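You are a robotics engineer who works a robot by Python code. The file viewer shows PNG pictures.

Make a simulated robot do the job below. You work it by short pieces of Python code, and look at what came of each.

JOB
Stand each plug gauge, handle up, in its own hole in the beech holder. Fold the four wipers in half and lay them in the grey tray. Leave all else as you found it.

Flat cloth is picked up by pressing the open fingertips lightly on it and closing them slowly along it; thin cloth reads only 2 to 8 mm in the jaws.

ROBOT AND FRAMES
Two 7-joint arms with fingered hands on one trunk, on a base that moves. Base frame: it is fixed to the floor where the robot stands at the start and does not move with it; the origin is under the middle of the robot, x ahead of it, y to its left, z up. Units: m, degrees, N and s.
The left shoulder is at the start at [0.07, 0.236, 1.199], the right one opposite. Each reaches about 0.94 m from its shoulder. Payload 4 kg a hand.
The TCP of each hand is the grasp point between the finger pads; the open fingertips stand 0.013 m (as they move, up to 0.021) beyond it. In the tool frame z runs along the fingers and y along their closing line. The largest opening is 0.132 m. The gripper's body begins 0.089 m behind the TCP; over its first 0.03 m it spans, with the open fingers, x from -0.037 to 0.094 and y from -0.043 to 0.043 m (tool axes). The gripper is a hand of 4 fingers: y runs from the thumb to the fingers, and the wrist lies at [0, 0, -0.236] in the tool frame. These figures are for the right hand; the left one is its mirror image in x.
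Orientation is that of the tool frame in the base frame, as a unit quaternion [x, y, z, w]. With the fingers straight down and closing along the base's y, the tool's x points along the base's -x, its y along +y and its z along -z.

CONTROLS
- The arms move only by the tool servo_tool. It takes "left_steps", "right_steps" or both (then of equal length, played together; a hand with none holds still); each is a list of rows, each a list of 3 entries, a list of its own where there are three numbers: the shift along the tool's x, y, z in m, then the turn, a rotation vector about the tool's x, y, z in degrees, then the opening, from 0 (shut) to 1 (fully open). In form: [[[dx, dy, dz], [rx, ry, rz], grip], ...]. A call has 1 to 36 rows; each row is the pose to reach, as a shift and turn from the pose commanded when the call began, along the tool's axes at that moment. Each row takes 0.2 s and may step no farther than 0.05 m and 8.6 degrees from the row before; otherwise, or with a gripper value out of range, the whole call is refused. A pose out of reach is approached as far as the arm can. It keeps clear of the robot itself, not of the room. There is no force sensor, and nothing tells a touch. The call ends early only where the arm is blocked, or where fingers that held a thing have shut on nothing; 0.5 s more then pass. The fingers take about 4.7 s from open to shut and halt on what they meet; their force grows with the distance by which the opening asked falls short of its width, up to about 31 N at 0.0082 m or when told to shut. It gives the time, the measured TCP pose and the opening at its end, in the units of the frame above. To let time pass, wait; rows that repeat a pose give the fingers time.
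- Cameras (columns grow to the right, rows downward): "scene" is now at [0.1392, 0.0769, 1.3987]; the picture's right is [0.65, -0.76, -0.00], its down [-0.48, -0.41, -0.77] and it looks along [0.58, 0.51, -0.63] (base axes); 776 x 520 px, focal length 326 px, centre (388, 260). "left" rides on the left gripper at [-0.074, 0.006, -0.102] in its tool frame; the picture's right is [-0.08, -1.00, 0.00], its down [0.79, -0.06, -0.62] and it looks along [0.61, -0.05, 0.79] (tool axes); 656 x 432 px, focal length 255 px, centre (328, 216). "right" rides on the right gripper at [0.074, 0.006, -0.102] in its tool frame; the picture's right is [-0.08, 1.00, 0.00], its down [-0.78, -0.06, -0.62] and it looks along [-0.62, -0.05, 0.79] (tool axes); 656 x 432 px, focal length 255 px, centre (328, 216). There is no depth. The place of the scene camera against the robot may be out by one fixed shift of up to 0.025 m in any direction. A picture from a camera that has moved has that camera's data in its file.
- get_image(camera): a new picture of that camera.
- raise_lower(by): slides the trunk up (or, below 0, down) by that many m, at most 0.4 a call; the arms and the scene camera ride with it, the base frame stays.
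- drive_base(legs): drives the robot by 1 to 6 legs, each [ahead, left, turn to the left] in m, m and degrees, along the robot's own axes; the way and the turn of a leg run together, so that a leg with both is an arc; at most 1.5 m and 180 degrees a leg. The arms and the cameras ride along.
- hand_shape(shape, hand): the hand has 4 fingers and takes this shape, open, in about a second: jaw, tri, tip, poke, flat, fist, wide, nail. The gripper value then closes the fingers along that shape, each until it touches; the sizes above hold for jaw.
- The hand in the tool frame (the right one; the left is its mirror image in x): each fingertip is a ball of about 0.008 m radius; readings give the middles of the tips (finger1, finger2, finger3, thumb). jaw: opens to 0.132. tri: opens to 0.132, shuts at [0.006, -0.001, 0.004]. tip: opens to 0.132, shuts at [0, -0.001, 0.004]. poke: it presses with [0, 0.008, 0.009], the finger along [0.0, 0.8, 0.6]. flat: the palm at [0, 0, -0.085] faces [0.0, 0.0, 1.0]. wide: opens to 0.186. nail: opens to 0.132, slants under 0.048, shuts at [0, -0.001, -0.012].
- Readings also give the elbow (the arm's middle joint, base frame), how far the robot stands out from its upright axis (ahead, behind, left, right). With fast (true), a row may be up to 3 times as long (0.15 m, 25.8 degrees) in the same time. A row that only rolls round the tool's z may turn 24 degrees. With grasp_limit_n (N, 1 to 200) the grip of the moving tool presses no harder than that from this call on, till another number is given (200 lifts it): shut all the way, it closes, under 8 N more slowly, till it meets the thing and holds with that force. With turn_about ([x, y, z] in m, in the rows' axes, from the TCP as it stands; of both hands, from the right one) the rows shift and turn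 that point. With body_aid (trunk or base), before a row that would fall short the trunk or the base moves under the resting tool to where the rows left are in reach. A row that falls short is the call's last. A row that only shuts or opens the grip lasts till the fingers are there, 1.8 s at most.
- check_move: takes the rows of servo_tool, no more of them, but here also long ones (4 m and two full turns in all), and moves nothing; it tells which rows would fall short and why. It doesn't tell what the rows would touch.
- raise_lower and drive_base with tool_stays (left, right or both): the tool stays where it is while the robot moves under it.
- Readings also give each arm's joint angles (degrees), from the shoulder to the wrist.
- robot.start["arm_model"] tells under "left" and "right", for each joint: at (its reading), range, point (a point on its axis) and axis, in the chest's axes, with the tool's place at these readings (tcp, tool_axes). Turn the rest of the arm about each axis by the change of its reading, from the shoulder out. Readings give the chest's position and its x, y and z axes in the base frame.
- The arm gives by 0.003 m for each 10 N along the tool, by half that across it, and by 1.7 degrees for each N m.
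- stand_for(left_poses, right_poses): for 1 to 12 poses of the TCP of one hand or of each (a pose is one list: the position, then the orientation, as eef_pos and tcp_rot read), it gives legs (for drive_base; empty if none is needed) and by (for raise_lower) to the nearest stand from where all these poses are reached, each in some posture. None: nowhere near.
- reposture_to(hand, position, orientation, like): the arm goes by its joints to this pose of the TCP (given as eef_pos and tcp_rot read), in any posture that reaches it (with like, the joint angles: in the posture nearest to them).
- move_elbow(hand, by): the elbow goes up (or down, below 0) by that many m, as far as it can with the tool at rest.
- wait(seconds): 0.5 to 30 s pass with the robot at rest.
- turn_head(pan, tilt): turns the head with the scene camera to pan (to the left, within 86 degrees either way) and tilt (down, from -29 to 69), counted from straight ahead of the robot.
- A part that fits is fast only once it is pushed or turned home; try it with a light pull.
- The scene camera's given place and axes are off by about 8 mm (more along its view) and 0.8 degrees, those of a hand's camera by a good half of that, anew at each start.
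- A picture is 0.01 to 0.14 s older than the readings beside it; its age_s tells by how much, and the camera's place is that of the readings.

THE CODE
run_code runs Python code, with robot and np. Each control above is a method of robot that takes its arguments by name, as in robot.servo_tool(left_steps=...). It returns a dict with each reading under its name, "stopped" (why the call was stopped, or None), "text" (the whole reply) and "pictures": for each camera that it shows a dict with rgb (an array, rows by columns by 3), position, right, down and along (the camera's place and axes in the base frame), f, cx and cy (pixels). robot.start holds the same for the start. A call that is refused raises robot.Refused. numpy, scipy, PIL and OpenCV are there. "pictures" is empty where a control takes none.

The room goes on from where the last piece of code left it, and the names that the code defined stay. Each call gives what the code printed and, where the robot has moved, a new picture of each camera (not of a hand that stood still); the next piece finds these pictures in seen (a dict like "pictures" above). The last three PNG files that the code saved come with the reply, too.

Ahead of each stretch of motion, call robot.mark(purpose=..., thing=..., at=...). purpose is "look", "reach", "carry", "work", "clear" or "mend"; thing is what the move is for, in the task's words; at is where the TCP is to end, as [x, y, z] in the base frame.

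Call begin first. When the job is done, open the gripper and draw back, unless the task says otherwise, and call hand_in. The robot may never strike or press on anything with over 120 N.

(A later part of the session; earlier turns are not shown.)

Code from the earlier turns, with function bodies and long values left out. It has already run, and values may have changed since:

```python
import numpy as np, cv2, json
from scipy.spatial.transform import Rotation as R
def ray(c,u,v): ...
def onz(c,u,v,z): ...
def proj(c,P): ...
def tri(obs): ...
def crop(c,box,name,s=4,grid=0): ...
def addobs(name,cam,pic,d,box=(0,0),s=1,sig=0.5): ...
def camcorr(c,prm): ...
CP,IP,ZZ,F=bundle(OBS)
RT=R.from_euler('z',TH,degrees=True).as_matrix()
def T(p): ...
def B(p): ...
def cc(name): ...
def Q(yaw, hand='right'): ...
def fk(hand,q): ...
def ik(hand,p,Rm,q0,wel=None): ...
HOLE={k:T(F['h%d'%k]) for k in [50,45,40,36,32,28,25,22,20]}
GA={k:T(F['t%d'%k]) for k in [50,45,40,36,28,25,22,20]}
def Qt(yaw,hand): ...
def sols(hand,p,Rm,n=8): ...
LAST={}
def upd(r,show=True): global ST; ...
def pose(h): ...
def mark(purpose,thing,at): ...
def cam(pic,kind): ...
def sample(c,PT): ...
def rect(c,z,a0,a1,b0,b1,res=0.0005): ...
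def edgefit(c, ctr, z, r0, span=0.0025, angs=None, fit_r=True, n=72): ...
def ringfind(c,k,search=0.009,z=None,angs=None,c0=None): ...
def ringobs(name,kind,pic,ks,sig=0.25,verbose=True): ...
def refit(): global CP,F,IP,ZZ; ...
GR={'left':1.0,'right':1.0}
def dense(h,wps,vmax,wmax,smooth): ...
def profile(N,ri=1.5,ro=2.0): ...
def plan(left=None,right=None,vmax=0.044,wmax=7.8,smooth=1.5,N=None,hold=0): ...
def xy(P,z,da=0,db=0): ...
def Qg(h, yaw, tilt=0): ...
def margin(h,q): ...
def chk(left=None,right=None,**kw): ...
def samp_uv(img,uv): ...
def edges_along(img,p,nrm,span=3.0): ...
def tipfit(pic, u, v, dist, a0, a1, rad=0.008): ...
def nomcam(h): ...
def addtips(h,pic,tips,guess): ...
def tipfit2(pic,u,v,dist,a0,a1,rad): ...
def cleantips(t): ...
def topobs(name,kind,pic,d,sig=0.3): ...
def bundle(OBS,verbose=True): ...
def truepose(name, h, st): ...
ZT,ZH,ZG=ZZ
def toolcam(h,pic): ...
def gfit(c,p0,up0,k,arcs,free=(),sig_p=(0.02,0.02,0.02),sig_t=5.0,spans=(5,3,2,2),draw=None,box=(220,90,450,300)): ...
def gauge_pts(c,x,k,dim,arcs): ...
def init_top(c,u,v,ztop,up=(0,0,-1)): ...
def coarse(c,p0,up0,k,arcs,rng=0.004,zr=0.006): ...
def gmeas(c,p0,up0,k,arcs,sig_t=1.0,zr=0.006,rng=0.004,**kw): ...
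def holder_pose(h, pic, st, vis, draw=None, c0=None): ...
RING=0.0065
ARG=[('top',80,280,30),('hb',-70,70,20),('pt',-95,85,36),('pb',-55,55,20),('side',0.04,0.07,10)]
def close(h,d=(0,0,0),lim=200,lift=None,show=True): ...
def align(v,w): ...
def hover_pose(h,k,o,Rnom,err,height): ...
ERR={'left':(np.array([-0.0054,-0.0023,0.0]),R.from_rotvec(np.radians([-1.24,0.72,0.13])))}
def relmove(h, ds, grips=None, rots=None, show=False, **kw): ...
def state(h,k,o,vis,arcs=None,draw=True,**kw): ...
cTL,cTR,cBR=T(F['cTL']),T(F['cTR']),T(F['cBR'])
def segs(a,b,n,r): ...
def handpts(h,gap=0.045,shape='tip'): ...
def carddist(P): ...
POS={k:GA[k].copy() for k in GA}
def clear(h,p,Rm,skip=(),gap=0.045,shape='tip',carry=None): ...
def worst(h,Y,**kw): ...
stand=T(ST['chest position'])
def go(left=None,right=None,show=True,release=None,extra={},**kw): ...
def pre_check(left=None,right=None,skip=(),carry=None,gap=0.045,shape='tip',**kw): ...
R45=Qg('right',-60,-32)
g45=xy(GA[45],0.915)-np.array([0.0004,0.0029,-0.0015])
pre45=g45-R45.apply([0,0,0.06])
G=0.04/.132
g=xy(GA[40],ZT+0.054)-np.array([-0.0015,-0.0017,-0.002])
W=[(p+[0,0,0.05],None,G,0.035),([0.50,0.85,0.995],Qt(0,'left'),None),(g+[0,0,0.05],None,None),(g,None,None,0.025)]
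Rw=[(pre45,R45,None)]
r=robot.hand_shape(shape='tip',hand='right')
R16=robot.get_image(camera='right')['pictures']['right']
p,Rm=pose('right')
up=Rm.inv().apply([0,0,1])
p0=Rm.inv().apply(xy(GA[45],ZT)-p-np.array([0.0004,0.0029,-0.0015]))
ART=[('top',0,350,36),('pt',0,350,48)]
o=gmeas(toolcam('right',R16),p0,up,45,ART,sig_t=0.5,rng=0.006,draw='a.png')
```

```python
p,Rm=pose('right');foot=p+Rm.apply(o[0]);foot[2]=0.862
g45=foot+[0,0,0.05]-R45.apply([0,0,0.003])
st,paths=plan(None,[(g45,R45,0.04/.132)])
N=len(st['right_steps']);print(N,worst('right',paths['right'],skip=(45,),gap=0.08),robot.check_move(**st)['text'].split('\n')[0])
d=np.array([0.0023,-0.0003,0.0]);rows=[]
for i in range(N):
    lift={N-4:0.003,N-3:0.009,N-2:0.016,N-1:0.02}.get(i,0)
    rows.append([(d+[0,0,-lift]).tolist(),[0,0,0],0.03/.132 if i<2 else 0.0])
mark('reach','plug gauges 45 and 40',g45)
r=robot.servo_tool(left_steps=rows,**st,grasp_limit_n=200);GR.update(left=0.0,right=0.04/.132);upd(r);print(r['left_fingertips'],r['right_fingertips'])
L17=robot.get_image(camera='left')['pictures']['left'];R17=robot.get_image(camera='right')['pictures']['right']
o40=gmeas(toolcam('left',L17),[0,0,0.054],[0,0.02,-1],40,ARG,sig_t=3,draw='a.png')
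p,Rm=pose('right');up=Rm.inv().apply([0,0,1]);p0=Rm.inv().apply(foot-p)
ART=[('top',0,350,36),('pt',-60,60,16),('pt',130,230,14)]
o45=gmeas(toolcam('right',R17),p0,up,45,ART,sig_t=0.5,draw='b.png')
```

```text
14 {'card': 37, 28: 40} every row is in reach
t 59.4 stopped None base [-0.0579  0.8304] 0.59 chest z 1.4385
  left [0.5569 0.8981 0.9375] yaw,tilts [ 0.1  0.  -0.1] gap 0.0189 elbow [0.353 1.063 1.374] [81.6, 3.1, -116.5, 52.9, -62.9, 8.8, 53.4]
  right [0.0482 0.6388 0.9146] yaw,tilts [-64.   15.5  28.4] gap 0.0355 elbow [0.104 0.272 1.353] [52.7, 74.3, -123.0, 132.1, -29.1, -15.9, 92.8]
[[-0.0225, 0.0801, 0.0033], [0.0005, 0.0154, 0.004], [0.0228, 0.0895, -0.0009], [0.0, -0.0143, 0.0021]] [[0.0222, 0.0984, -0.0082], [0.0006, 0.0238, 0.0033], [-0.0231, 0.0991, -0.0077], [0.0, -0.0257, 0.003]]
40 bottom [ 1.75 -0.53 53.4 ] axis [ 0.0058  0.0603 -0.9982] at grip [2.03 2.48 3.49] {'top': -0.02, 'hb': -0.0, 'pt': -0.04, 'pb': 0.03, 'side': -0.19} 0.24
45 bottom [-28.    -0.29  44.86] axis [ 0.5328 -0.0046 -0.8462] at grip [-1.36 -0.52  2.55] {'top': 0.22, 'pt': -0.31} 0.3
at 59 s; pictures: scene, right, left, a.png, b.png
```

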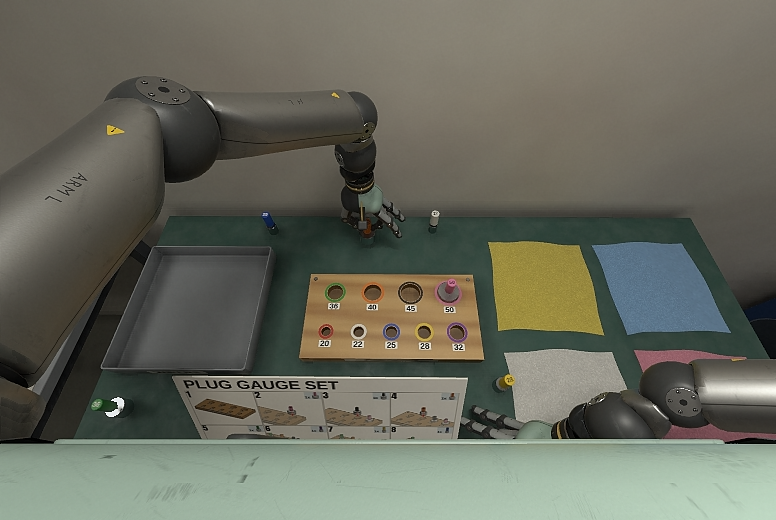

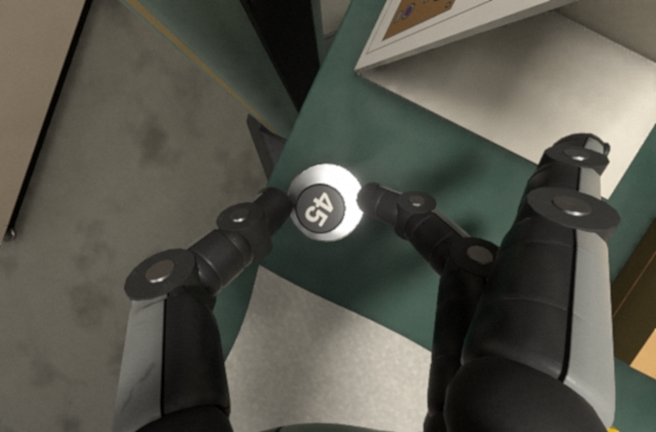

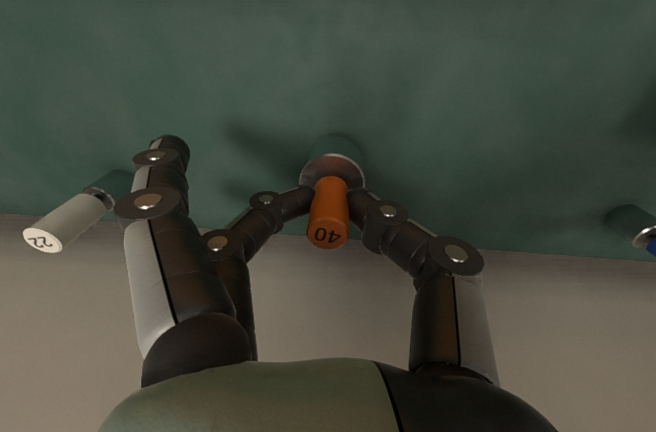

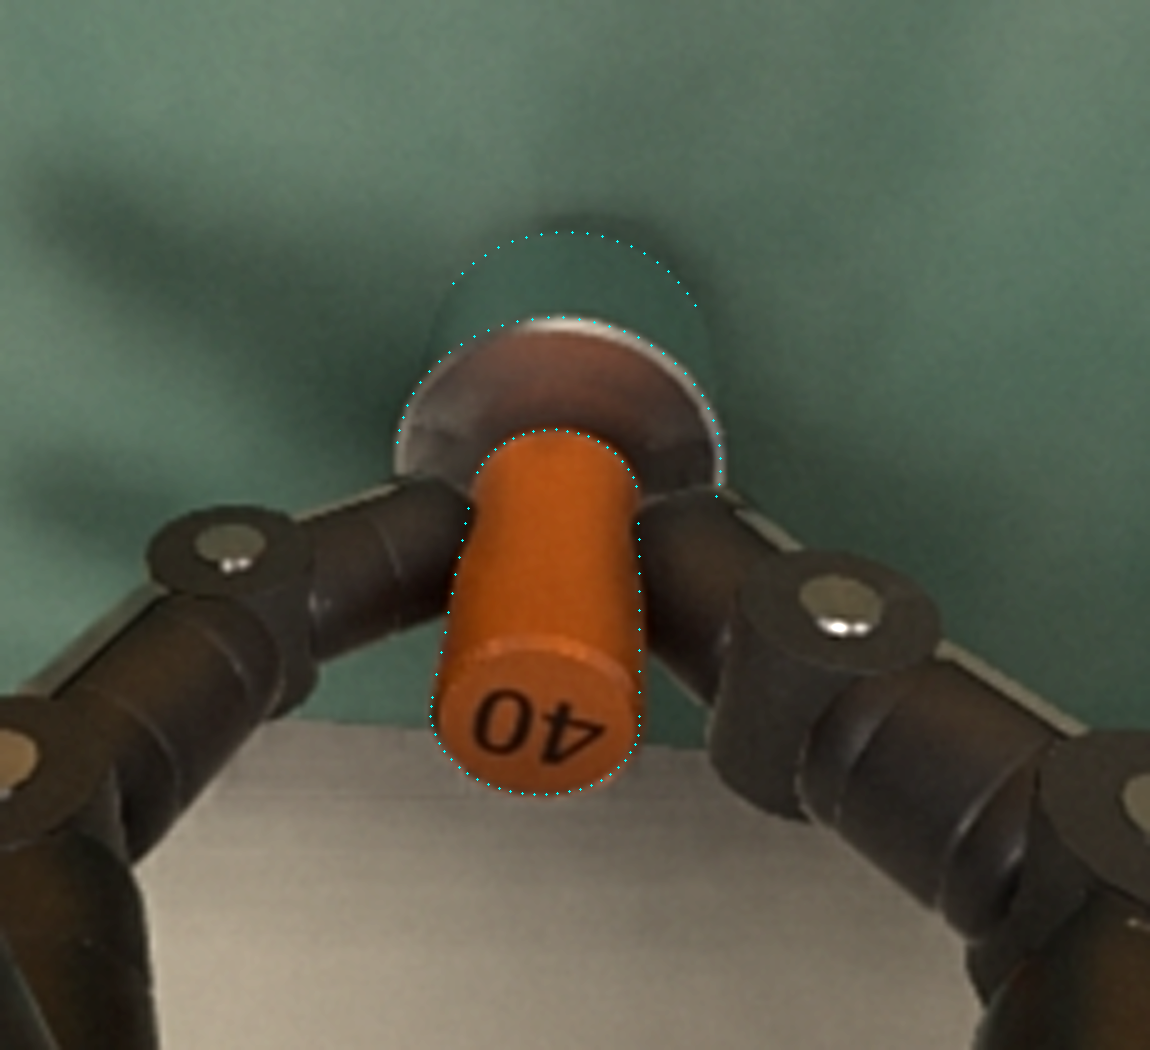

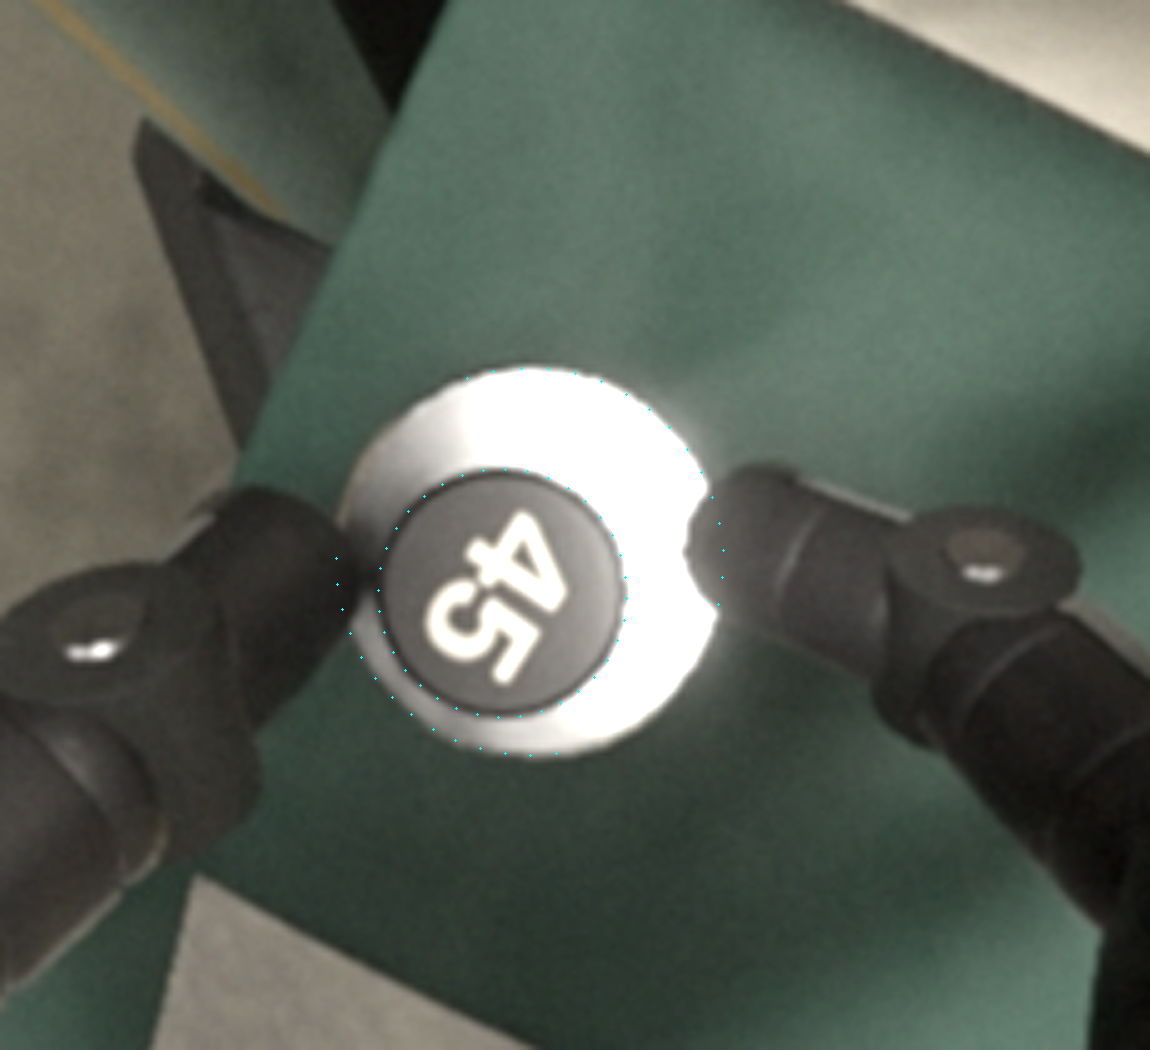

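```python
mark('reach','plug gauge 45',g45+[0,0,0.02])
r=close('right',[-0.0011,-0.0002,-0.0007],lift=[0.003,0.01,0.02])
R18=robot.get_image(camera='right')['pictures']['right']
ART=[('top',0,350,36),('pt',0,355,60)]
o45=gmeas(toolcam('right',R18),o45[0]+[0.001,0,0.0007],o45[1],45,ART,sig_t=3,draw='b.png')
```

```text
t 62.1 stopped None base [-0.0579  0.8304] 0.59 chest z 1.4385
  left [0.5568 0.898  0.9375] yaw,tilts [ 0.1  0.  -0.1] gap 0.0189 elbow [0.353 1.063 1.374] [81.6, 3.1, -116.5, 52.8, -62.9, 8.9, 53.4]
  right [0.0483 0.6381 0.9342] yaw,tilts [-64.1  15.3  28.4] gap 0.0171 elbow [0.094 0.266 1.365] [54.3, 77.0, -122.1, 135.5, -32.1, -16.2, 94.1]
[[0.0228, 0.084, 0.0013], [0.0004, 0.0145, 0.0045], [-0.0227, 0.0884, -0.0011], [0.0, -0.0158, 0.0019]]
45 bottom [-27.78  -1.12  44.76] axis [ 0.532   0.0149 -0.8466] at grip [-1.18 -0.38  2.43] {'top': -0.26, 'pt': -0.02} 0.4
at 62 s; pictures: scene, right, b.png
```

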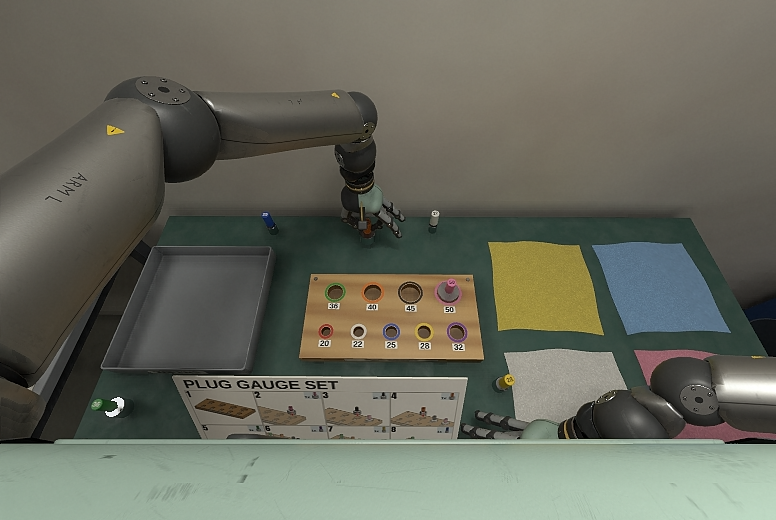

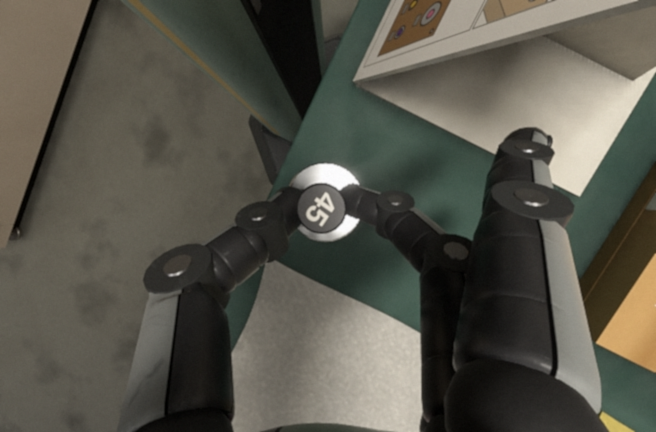

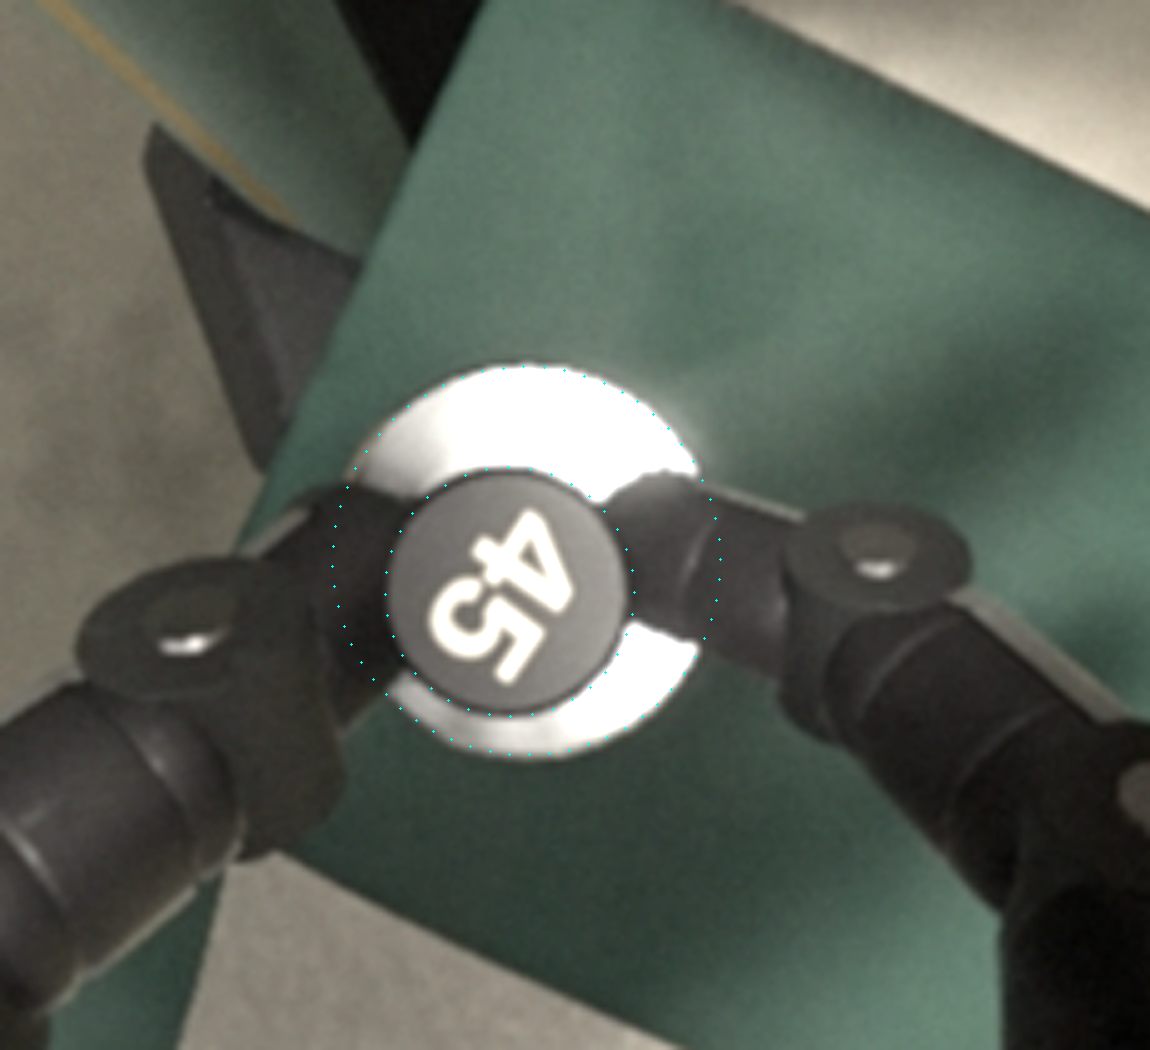

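```python
ERR['right']=(np.array([0.0004,0.002,-0.001]),R.identity())
hov,Rh=hover_pose('right',45,o45,Qg('right',-45,-32),ERR['right'],0.010)
p,Rm=pose('right');print(hov)
W=[([0.085,0.622,0.975],None,None,0.035),([0.17,0.61,1.015],None,None),([0.29,0.66,1.015],Qg('right',-52,-32),None),(hov+[-0.015,-0.01,0.045],Rh,None),(hov,Rh,None,0.025)]
del POS[40]
if pre_check(None,W,skip=(45,),carry=45,gap=0.02,vmax=0.04):
    mark('carry','plug gauge 45',hov)
    r=go(None,W,vmax=0.04)
    R19=robot.get_image(camera='right')['pictures']['right']
    o45=gmeas(toolcam('right',R19),o45[0],o45[1],45,ART,sig_t=3,draw='b.png')
```

```text
[0.3963 0.7859 0.9574]
rows 15 every row is in reach {'right': {'card': 36, 50: 27, 28: 16}}
t 66.0 stopped None base [-0.0579  0.8304] 0.59 chest z 1.4373
  left [0.5575 0.8989 0.9369] yaw,tilts [ 0.1  0.1 -0.1] gap 0.0189 elbow [0.353 1.066 1.374] [81.8, 3.5, -116.3, 53.7, -63.0, 8.5, 53.7]
  right [0.3964 0.7853 0.9575] yaw,tilts [-49.6  21.3  24.4] gap 0.0171 elbow [0.329 0.472 1.353] [76.4, 26.7, -106.0, 82.9, -58.9, 21.6, 102.2]
45 bottom [-28.43  -1.61  45.66] axis [ 0.5325  0.0201 -0.8462] at grip [-1.81 -0.61  3.35] {'top': 0.11, 'pt': -0.05} 0.29
at 66 s; pictures: scene, right, b.png
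```

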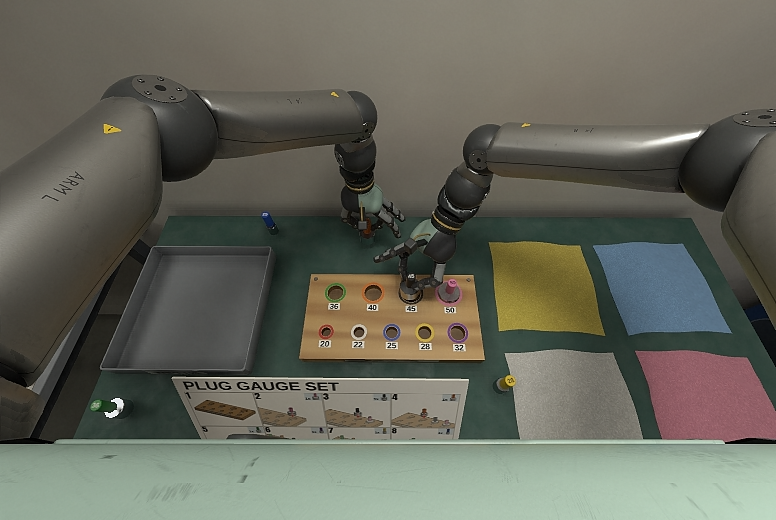

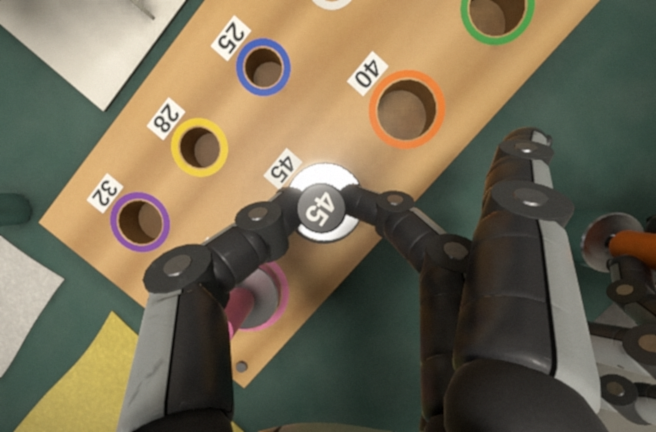

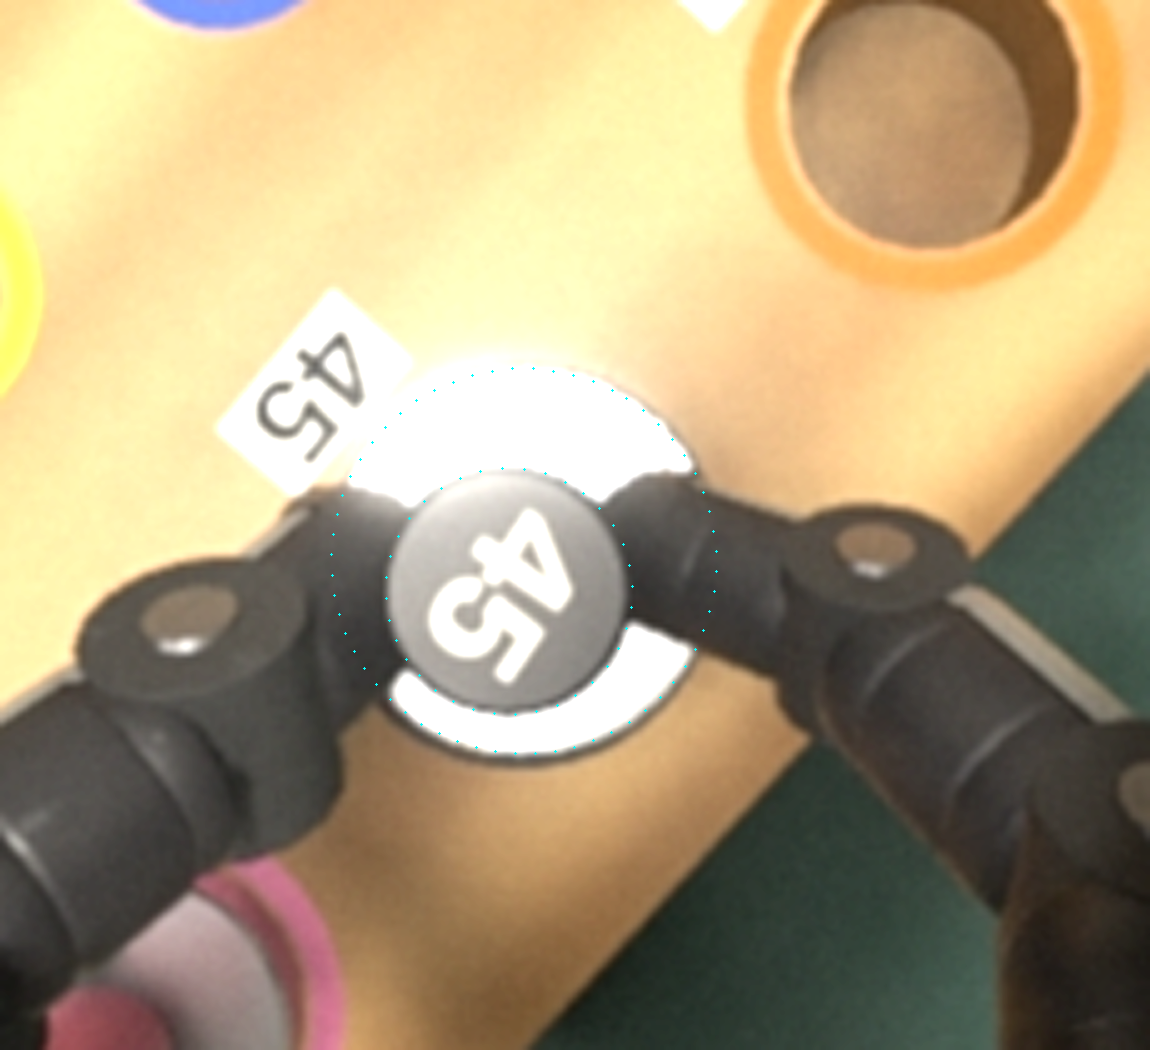

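```python
def holder_err(h,pic,o,k,vis,draw=None):
    pT,RTt,cx=holder_pose(h,pic,ST,vis,draw=draw)
    p0,R0=pose(h);ERR[h]=(pT-p0,RTt*R0.inv())
    e=pT+RTt.apply(o[0])-HOLE[k];ax=RTt.apply(o[1]);print('bottom - hole',(e*1000).round(2),'axis',ax);return e,ax
vis={40:None,36:None,32:None,28:None,25:None,22:None,50:(20,110)}
e,ax=holder_err('right',R19,o45,45,vis,draw='a.png')
o18=(np.array([-27.78,-1.12,44.76])/1000,np.array([0.532,0.0149,-0.8466]))
holder_err('right',R19,o18,45,vis)
```

```text
holder fit: n 225 med 0.2 dr -0.04 true-told [-0.2  6.5 -0.9] [0.02 0.16 0.16]
bottom - hole [-0.77  3.47  9.17] axis [0.0033 0.0053 1.    ]
holder fit: n 225 med 0.2 dr -0.04 true-told [-0.2  6.5 -0.9] [0.02 0.16 0.16]
bottom - hole [-0.48  3.86 10.29] axis [0.     0.0012 1.    ]
at 66 s; pictures: a.png
```

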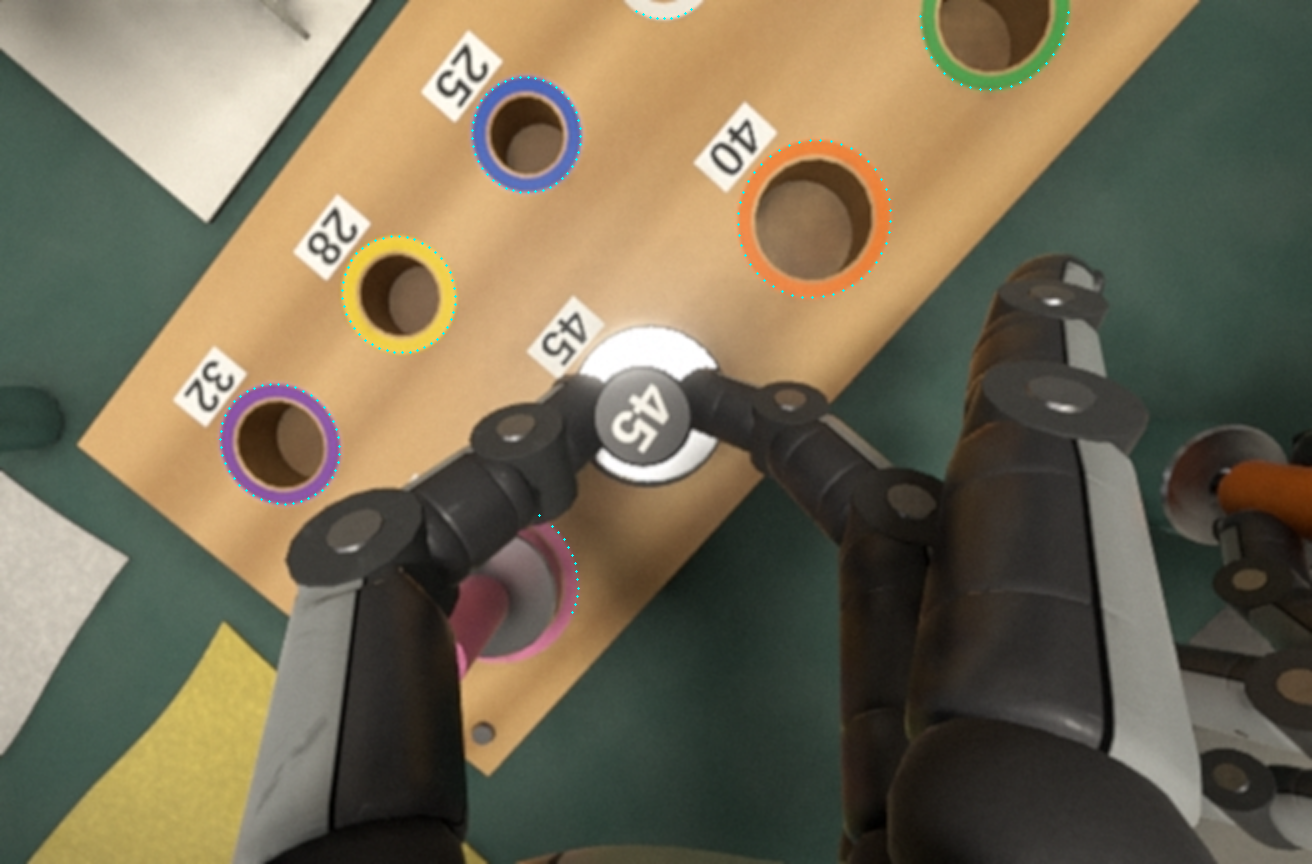

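```python
o45=((o45[0]+o18[0])/2,(o45[1]+o18[1])/2)
c=np.array([0.0006,-0.00365,0])
p,Rm=pose('right');mark('carry','plug gauge 45',p+c-[0,0,0.007])
r=relmove('right',[c*0.6-[0,0,0.003],c-[0,0,0.0055],c-[0,0,0.007]],show=True)
R20=robot.get_image(camera='right')['pictures']['right']
o=gmeas(toolcam('right',R20),o45[0],o45[1],45,ART,sig_t=3,draw='b.png')
e,ax=holder_err('right',R20,o45,45,vis)
```

```text
t 66.9 stopped None base [-0.0579  0.8304] 0.59 chest z 1.4373
  left [0.5575 0.8987 0.9369] yaw,tilts [ 0.1  0.  -0.1] gap 0.0189 elbow [0.353 1.066 1.374] [81.8, 3.5, -116.3, 53.7, -63.0, 8.5, 53.8]
  right [0.3967 0.7818 0.9509] yaw,tilts [-49.6  21.4  24.6] gap 0.0171 elbow [0.329 0.472 1.35 ] [75.8, 26.8, -106.3, 82.1, -58.6, 21.6, 101.3]
45 bottom [-27.94  -1.51  45.57] axis [ 0.528   0.0205 -0.849 ] at grip [-1.53 -0.48  3.13] {'top': -0.01, 'pt': -0.1} 0.19
holder fit: n 212 med 0.17 dr -0.06 true-told [-0.5  6.3 -0.8] [-0.15 -0.02  0.17]
bottom - hole [-0.55 -0.1   3.22] axis [-0.0006  0.0036  1.    ]
at 67 s; pictures: scene, right, b.png
```

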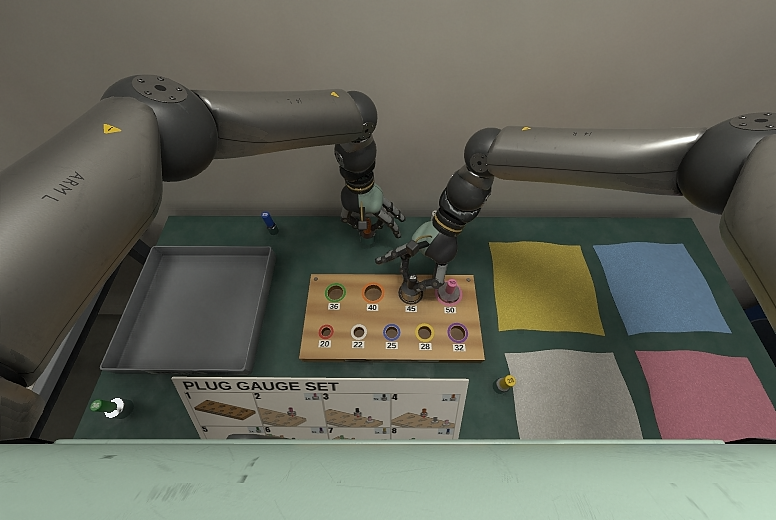

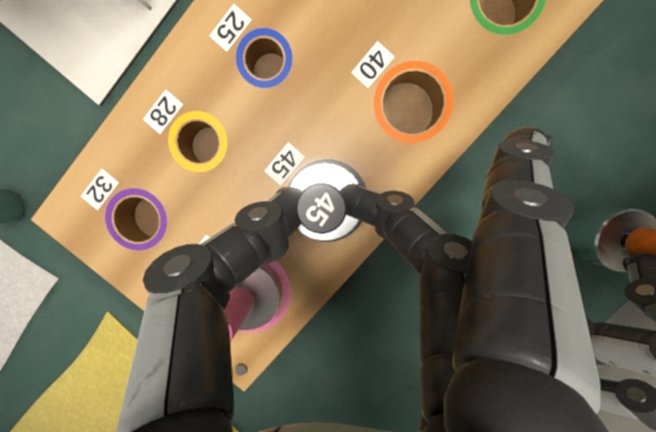

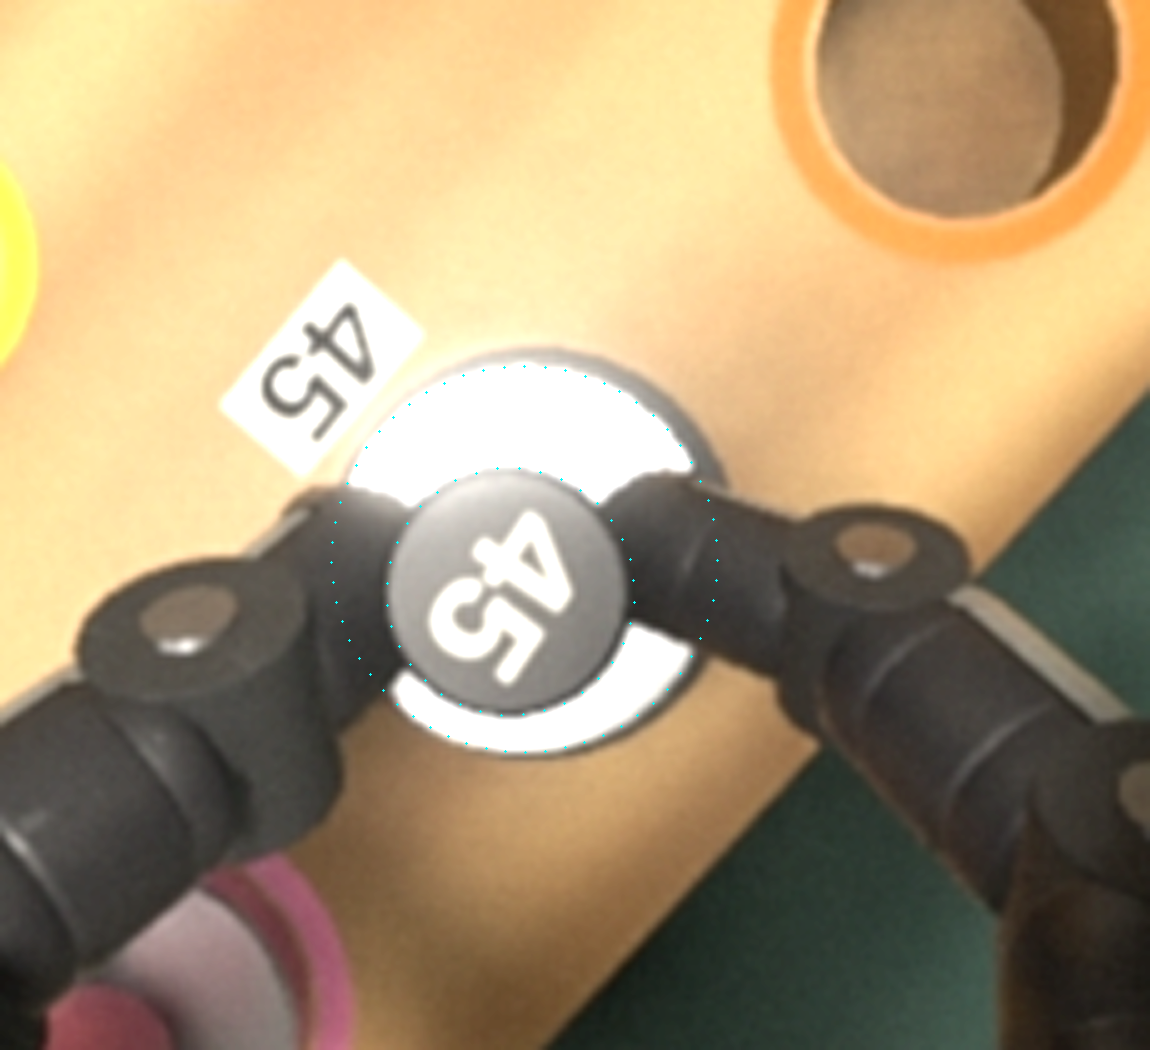

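```python
o45=((o45[0]*2+o[0])/3,(o45[1]*2+o[1])/3)
c=np.array([0.0004,0.0001,0])
p,Rm=pose('right');mark('carry','plug gauge 45',p+c-[0,0,0.009])
r=relmove('right',[c-[0,0,z] for z in (0.0015,0.0035,0.006,0.009)],show=True)
R21=robot.get_image(camera='right')['pictures']['right']
o=gmeas(toolcam('right',R21),o45[0],o45[1],45,ART,sig_t=3)
e,ax=holder_err('right',R21,o,45,vis)
if e[2]<-0.004:
    p,Rm=pose('right');dz=0.0205+e[2];mark('carry','plug gauge 45',p-[0,0,dz])
    r=relmove('right',[[0,0,-dz*f] for f in (0.25,0.55,0.82,1)],show=True)
    R21=robot.get_image(camera='right')['pictures']['right']
    o=gmeas(toolcam('right',R21),o45[0],o45[1],45,ART,sig_t=3,draw='b.png')
    e,ax=holder_err('right',R21,o,45,vis)
```

```text
t 68.3 stopped None base [-0.0579  0.8304] 0.59 chest z 1.4373
  left [0.5575 0.8988 0.9369] yaw,tilts [ 0.1  0.  -0.1] gap 0.0189 elbow [0.353 1.066 1.374] [81.8, 3.5, -116.3, 53.7, -63.0, 8.5, 53.7]
  right [0.3977 0.7819 0.9414] yaw,tilts [-49.6  21.4  24.6] gap 0.0171 elbow [0.329 0.476 1.345] [75.0, 26.0, -106.7, 80.5, -58.1, 21.7, 100.4]
45 bottom [-27.89  -1.63  45.38] axis [ 0.5293  0.0226 -0.8481] at grip [-1.42 -0.5   2.97] {'top': -0.13, 'pt': -0.08} 0.22
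holder fit: n 209 med 0.18 dr -0.05 true-told [-0.5  6.3 -0.7] [-0.11  0.06  0.18]
bottom - hole [ 0.01  0.12 -6.28] axis [0.0068 0.0042 1.    ]
t 69.4 stopped None base [-0.0579  0.8304] 0.59 chest z 1.4373
  left [0.5575 0.8988 0.9369] yaw,tilts [ 0.1  0.  -0.1] gap 0.0189 elbow [0.353 1.066 1.374] [81.8, 3.5, -116.3, 53.7, -63.0, 8.5, 53.8]
  right [0.3974 0.7818 0.9278] yaw,tilts [-49.6  21.4  24.6] gap 0.0171 elbow [0.328 0.48  1.337] [73.7, 25.2, -107.2, 78.4, -57.3, 21.6, 99.3]
45 bottom [-27.89  -1.64  45.39] axis [ 0.5297  0.0226 -0.8479] at grip [-1.4 -0.5  3. ] {'top': -0.01, 'pt': -0.06} 0.23
holder fit: n 197 med 0.16 dr -0.04 true-told [-0.6  6.4 -1. ] [-0.09  0.07  0.17]
bottom - hole [ -0.38   0.05 -20.18] axis [0.0067 0.0042 1.    ]
at 69 s; pictures: scene, right, b.png
```

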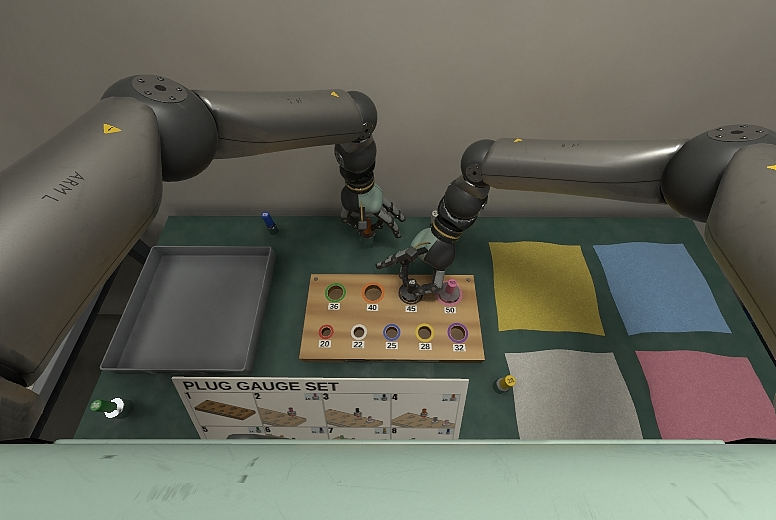

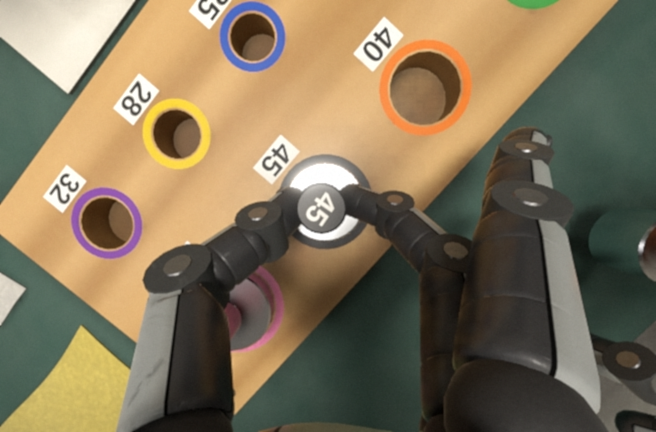

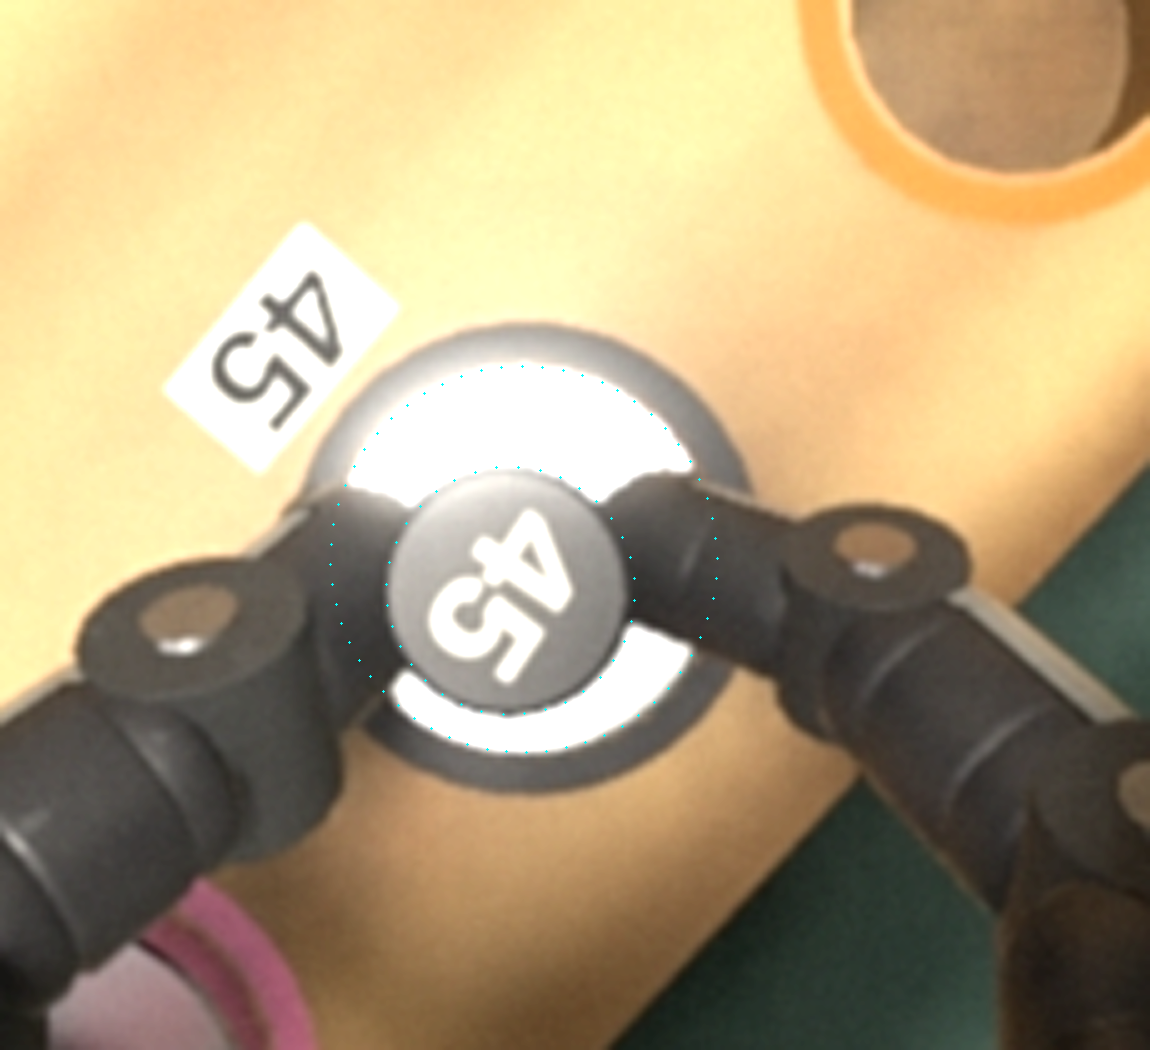

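```python
POS[45]=xy(HOLE[45],ZH+0.055)
HM={'left':[(98,432),(103,190),(148,126),(202,126),(207,203),(255,183),(290,176),(380,178),(420,193),(494,233),(507,432)],
    'right':[(108,432),(138,253),(233,198),(275,180),(365,178),(420,188),(478,198),(493,120),(562,120),(582,188),(612,432)]}
def cylhull(c,p,ax,r,z0,z1):
    e1=np.cross(ax,[0,1,0.1]);e1/=np.linalg.norm(e1);e2=np.cross(ax,e1);th=np.linspace(0,2*np.pi,24)
    P=np.concatenate([p+ax*z+r*(np.outer(np.cos(th),e1)+np.outer(np.sin(th),e2)) for z in (z0,z1)])
    if ((P-c['position'])@c['along']).min()<0.02: return None
    return cv2.convexHull(proj(c,P).astype(np.float32)).astype(np.int32)
def visarcs(h,pic,o,k,target_too=True):
    p0,R0=pose(h);pT=p0+ERR[h][0];Rq=ERR[h][1]*R0
    nc=camcorr(nomcam(h),CP[h]);c=dict(nc);c['position']=B(pT+Rq.apply(nc['position']))
    for a in ('right','down','along'): c[a]=RT@Rq.apply(nc[a])
    m=np.zeros((432,656),np.uint8);cv2.fillPoly(m,[np.array(HM[h])],1)
    if o is not None:
        for r_,z0,z1 in ((k/2000,max(0,0),0.029),(0.01,0.03,0.075)): cv2.fillConvexPoly(m,cylhull(nc,o[0],o[1],r_,z0,z1),1)
    m=cv2.dilate(m,np.ones((5,5),np.uint8))
    for kk,t in POS.items():
        if np.linalg.norm(t[:2]-HOLE[kk][:2])<0.01:
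            for r_,z0,z1 in ((kk/2000+0.002,0.0,0.009),(0.013,0.01,0.057)):
                hl=cylhull(c,B(HOLE[kk]),np.array([0,0,1.]),r_,z0,z1)
                if hl is not None: cv2.fillConvexPoly(m,hl,1)
    vis={}
    for kk in HOLE:
        an=np.arange(0,360,6);th=np.radians(an);rr=kk/2000+RING
        P=B(np.stack([HOLE[kk][0]+rr*np.cos(th),HOLE[kk][1]+rr*np.sin(th),np.full(len(th),ZH)],1))
        uv=proj(c,P);ok=((uv>3)&(uv<[653,429])).all(1)&((P-c['position'])@c['along']>0.02)
        ok[ok]&=m[uv[ok,1].astype(int),uv[ok,0].astype(int)]==0
        if ok.sum()>=5: vis[kk]=np.ravel([(a,a+1) for a in an[ok]])
    c['rgb']=pic['rgb'];return vis,c
def look(h,k,o,arcs=None,refit=True,draw=True):
    pic=robot.get_image(camera=h)['pictures'][h];LAST[h]=pic
    on=gmeas(toolcam(h,pic),o[0],o[1],k,ARG if arcs is None else arcs,sig_t=3,draw='a.png' if draw else None)
    if refit: o=on
    vis,c0=visarcs(h,pic,o,k)
    pT,RTt,cx=holder_pose(h,pic,ST,vis,draw='b.png' if draw else None,c0=c0)
    p0,R0=pose(h);ERR[h]=(pT-p0,RTt*R0.inv())
    e=pT+RTt.apply(o[0])-HOLE[k];ax=RTt.apply(o[1]);print('bottom - hole',(e*1000).round(2),'axis',ax)
    return o,e,ax
G=0.04/.132
p,Rm=pose('right')
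g28=xy(GA[28],ZT+0.053)-np.array([0.0,0.003,-0.001])
Rw=[(p+[0.004,-0.004,0.055],None,G,0.035),([0.33,0.67,1.0],Qg('right',-20,-15),None),([0.225,0.605,0.975],Qg('right',0,0),None),(g28+[0.003,0,0.04],None,None),(g28,None,None,0.025)]
hov,Rh=hover_pose('left',40,o40,Qt(-45,'left'),ERR['left'],0.007)
p,Rm=pose('left')
Lw=[(p+[-0.01,0.005,0.03],None,None),([0.50,0.905,0.985],Qt(-20,'left'),None),(hov+[0.02,0.005,0.028],Rh,None),(hov,Rh,None,0.025)]
st,paths=plan(Lw,Rw)
print(robot.check_move(**st)['text'].split('\n')[0],len(st['left_steps']),worst('left',paths['left'],carry=40,gap=0.02),worst('right',paths['right'],skip=(45,28)))
def handdist(paths):
    d=[]
    for a,b in zip(paths['left'],paths['right']):
        Hl,Hr=handpts('left'),handpts('right');Pl=a[:3]+R.from_quat(a[3:]).apply(Hl[:,:3]);Pr=b[:3]+R.from_quat(b[3:]).apply(Hr[:,:3])
        d.append((np.linalg.norm(Pl[:,None]-Pr[None],axis=2)-Hl[:,3][:,None]-Hr[:,3][None]).min())
    return (np.array(d)*1000).round(0)
print(handdist(paths))
```

```text
every row is in reach 16 {45: 20} {50: 19}
[ 26.  15.   1. -16. -13.  -6.  -1.  13.  29.  51.  77. 107. 134. 145. 144. 144.]
at 69 s; pictures: scene
```

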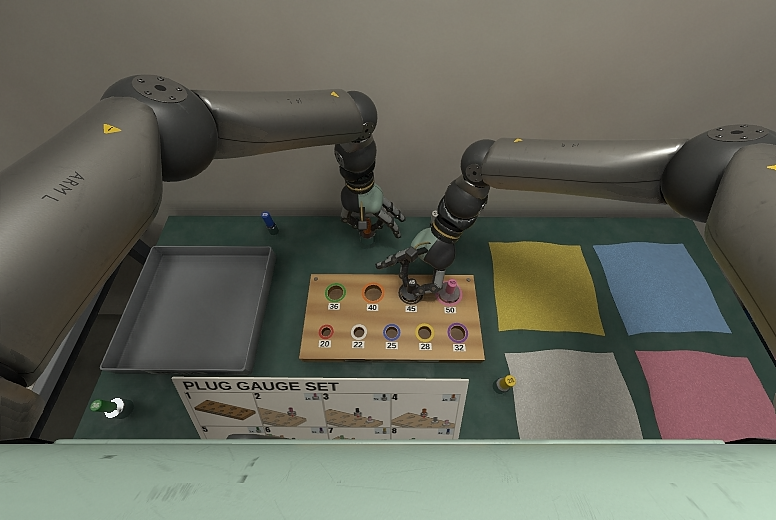

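```python
def plan(left=None,right=None,vmax=0.044,wmax=7.8,smooth=1.5,N=None,hold=0,delay={},sync=False):
    D={h:dense(h,w,vmax,wmax,smooth) for h,w in (('left',left),('right',right)) if w}
    Ns={h:int(np.ceil(d[0]+1.5)) for h,d in D.items()}
    Nt=max(Ns[h]+delay.get(h,0) for h in D) if N is None else N
    out={};paths={}
    for h,(L,X,Gd) in D.items():
        dl=delay.get(h,0);n=Nt-dl
        f=np.r_[np.zeros(dl),profile(n)]*(len(X)-1);idx=np.arange(len(X))
        Y=np.stack([np.interp(f,idx,X[:,i]) for i in range(7)],1);g=np.interp(f,idx,Gd)
        p0,R0=pose(h)
        rows=[[R0.inv().apply(y[:3]-p0).round(5).tolist(),np.degrees((R0.inv()*R.from_quat(y[3:])).as_rotvec()).round(3).tolist(),float(np.clip(gg,0,1))] for y,gg in zip(Y,g)]
        out[h+'_steps']=rows+[rows[-1]]*hold;paths[h]=Y
    return out,paths
def safe(left=None,right=None,skipL=(),skipR=(),carryL=None,carryR=None,**kw):
    st,paths=plan(left,right,**kw)
    t='|'.join(l for l in robot.check_move(**st)['text'].split('\n') if 'fingertips' not in l)
    n=len(next(iter(paths.values())));w={}
    for h,sk,cr in (('left',skipL,carryL),('right',skipR,carryR)):
        if h in paths: w[h]=worst(h,paths[h],skip=sk,carry=cr,gap=0.02 if cr else 0.045)
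        else:
            p,Rm=pose(h);paths[h]=np.tile(np.r_[p,Rm.as_quat()],(n,1))
    hd=handdist(paths).min();print('rows',n,t,w,'hands',hd)
    return 'every row is in reach' in t and hd>10 and all(v>=5 for x in w.values() for v in x.values())
GR['right']=G
if safe(Lw,Rw,skipR=(45,28),carryL=40,delay={'left':7}):
    mark('carry','plug gauge 40',hov)
    r=go(Lw,Rw,release=('right',G),delay={'left':7})
    o40,e,ax=look('left',40,o40)
    R22=robot.get_image(camera='right')['pictures']['right']
    o28=gmeas(toolcam('right',R22),[0,0,0.053],[0,0,-1],28,ARG,draw='c.png')
```

```text
rows 17 every row is in reach {'left': {45: 19}, 'right': {50: 22}} hands 29.0
t 75.1 stopped None base [-0.0579  0.8304] 0.59 chest z 1.4382
  left [0.4015 0.8806 0.9541] yaw,tilts [-45.    1.3  -1.3] gap 0.0187 elbow [0.353 1.129 1.409] [87.5, 13.9, -118.8, 96.2, -59.8, -4.2, 35.9]
  right [0.1972 0.6019 0.9164] yaw,tilts [0.3 0.1 0.2] gap 0.0389 elbow [0.233 0.34  1.351] [72.3, 52.6, -123.8, 132.3, -57.5, -39.1, 71.6]
40 bottom [ 1.48 -0.92 53.1 ] axis [ 0.0046  0.0564 -0.9984] at grip [1.71 1.9  3.18] {'top': 0.06, 'hb': 0.06, 'pt': -0.16, 'pb': 0.09, 'side': 0.01} 0.13
holder fit: n 230 med 0.15 dr 0.0 true-told [-4.3 -2.4  0.6] [-1.19  0.88  0.21]
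bottom - hole [ 0.29 -0.49  7.93] axis [0.0012 0.     1.    ]
28 bottom [ 2.32 -1.1  53.79] axis [-0.004  -0.0011 -1.    ] at grip [ 2.11 -1.15  3.79] {'top': -0.03, 'hb': 0.05, 'pt': -0.02, 'pb': 0.18, 'side': 0.45} 0.26
at 75 s; pictures: scene, right, left, a.png, b.png, c.png
```

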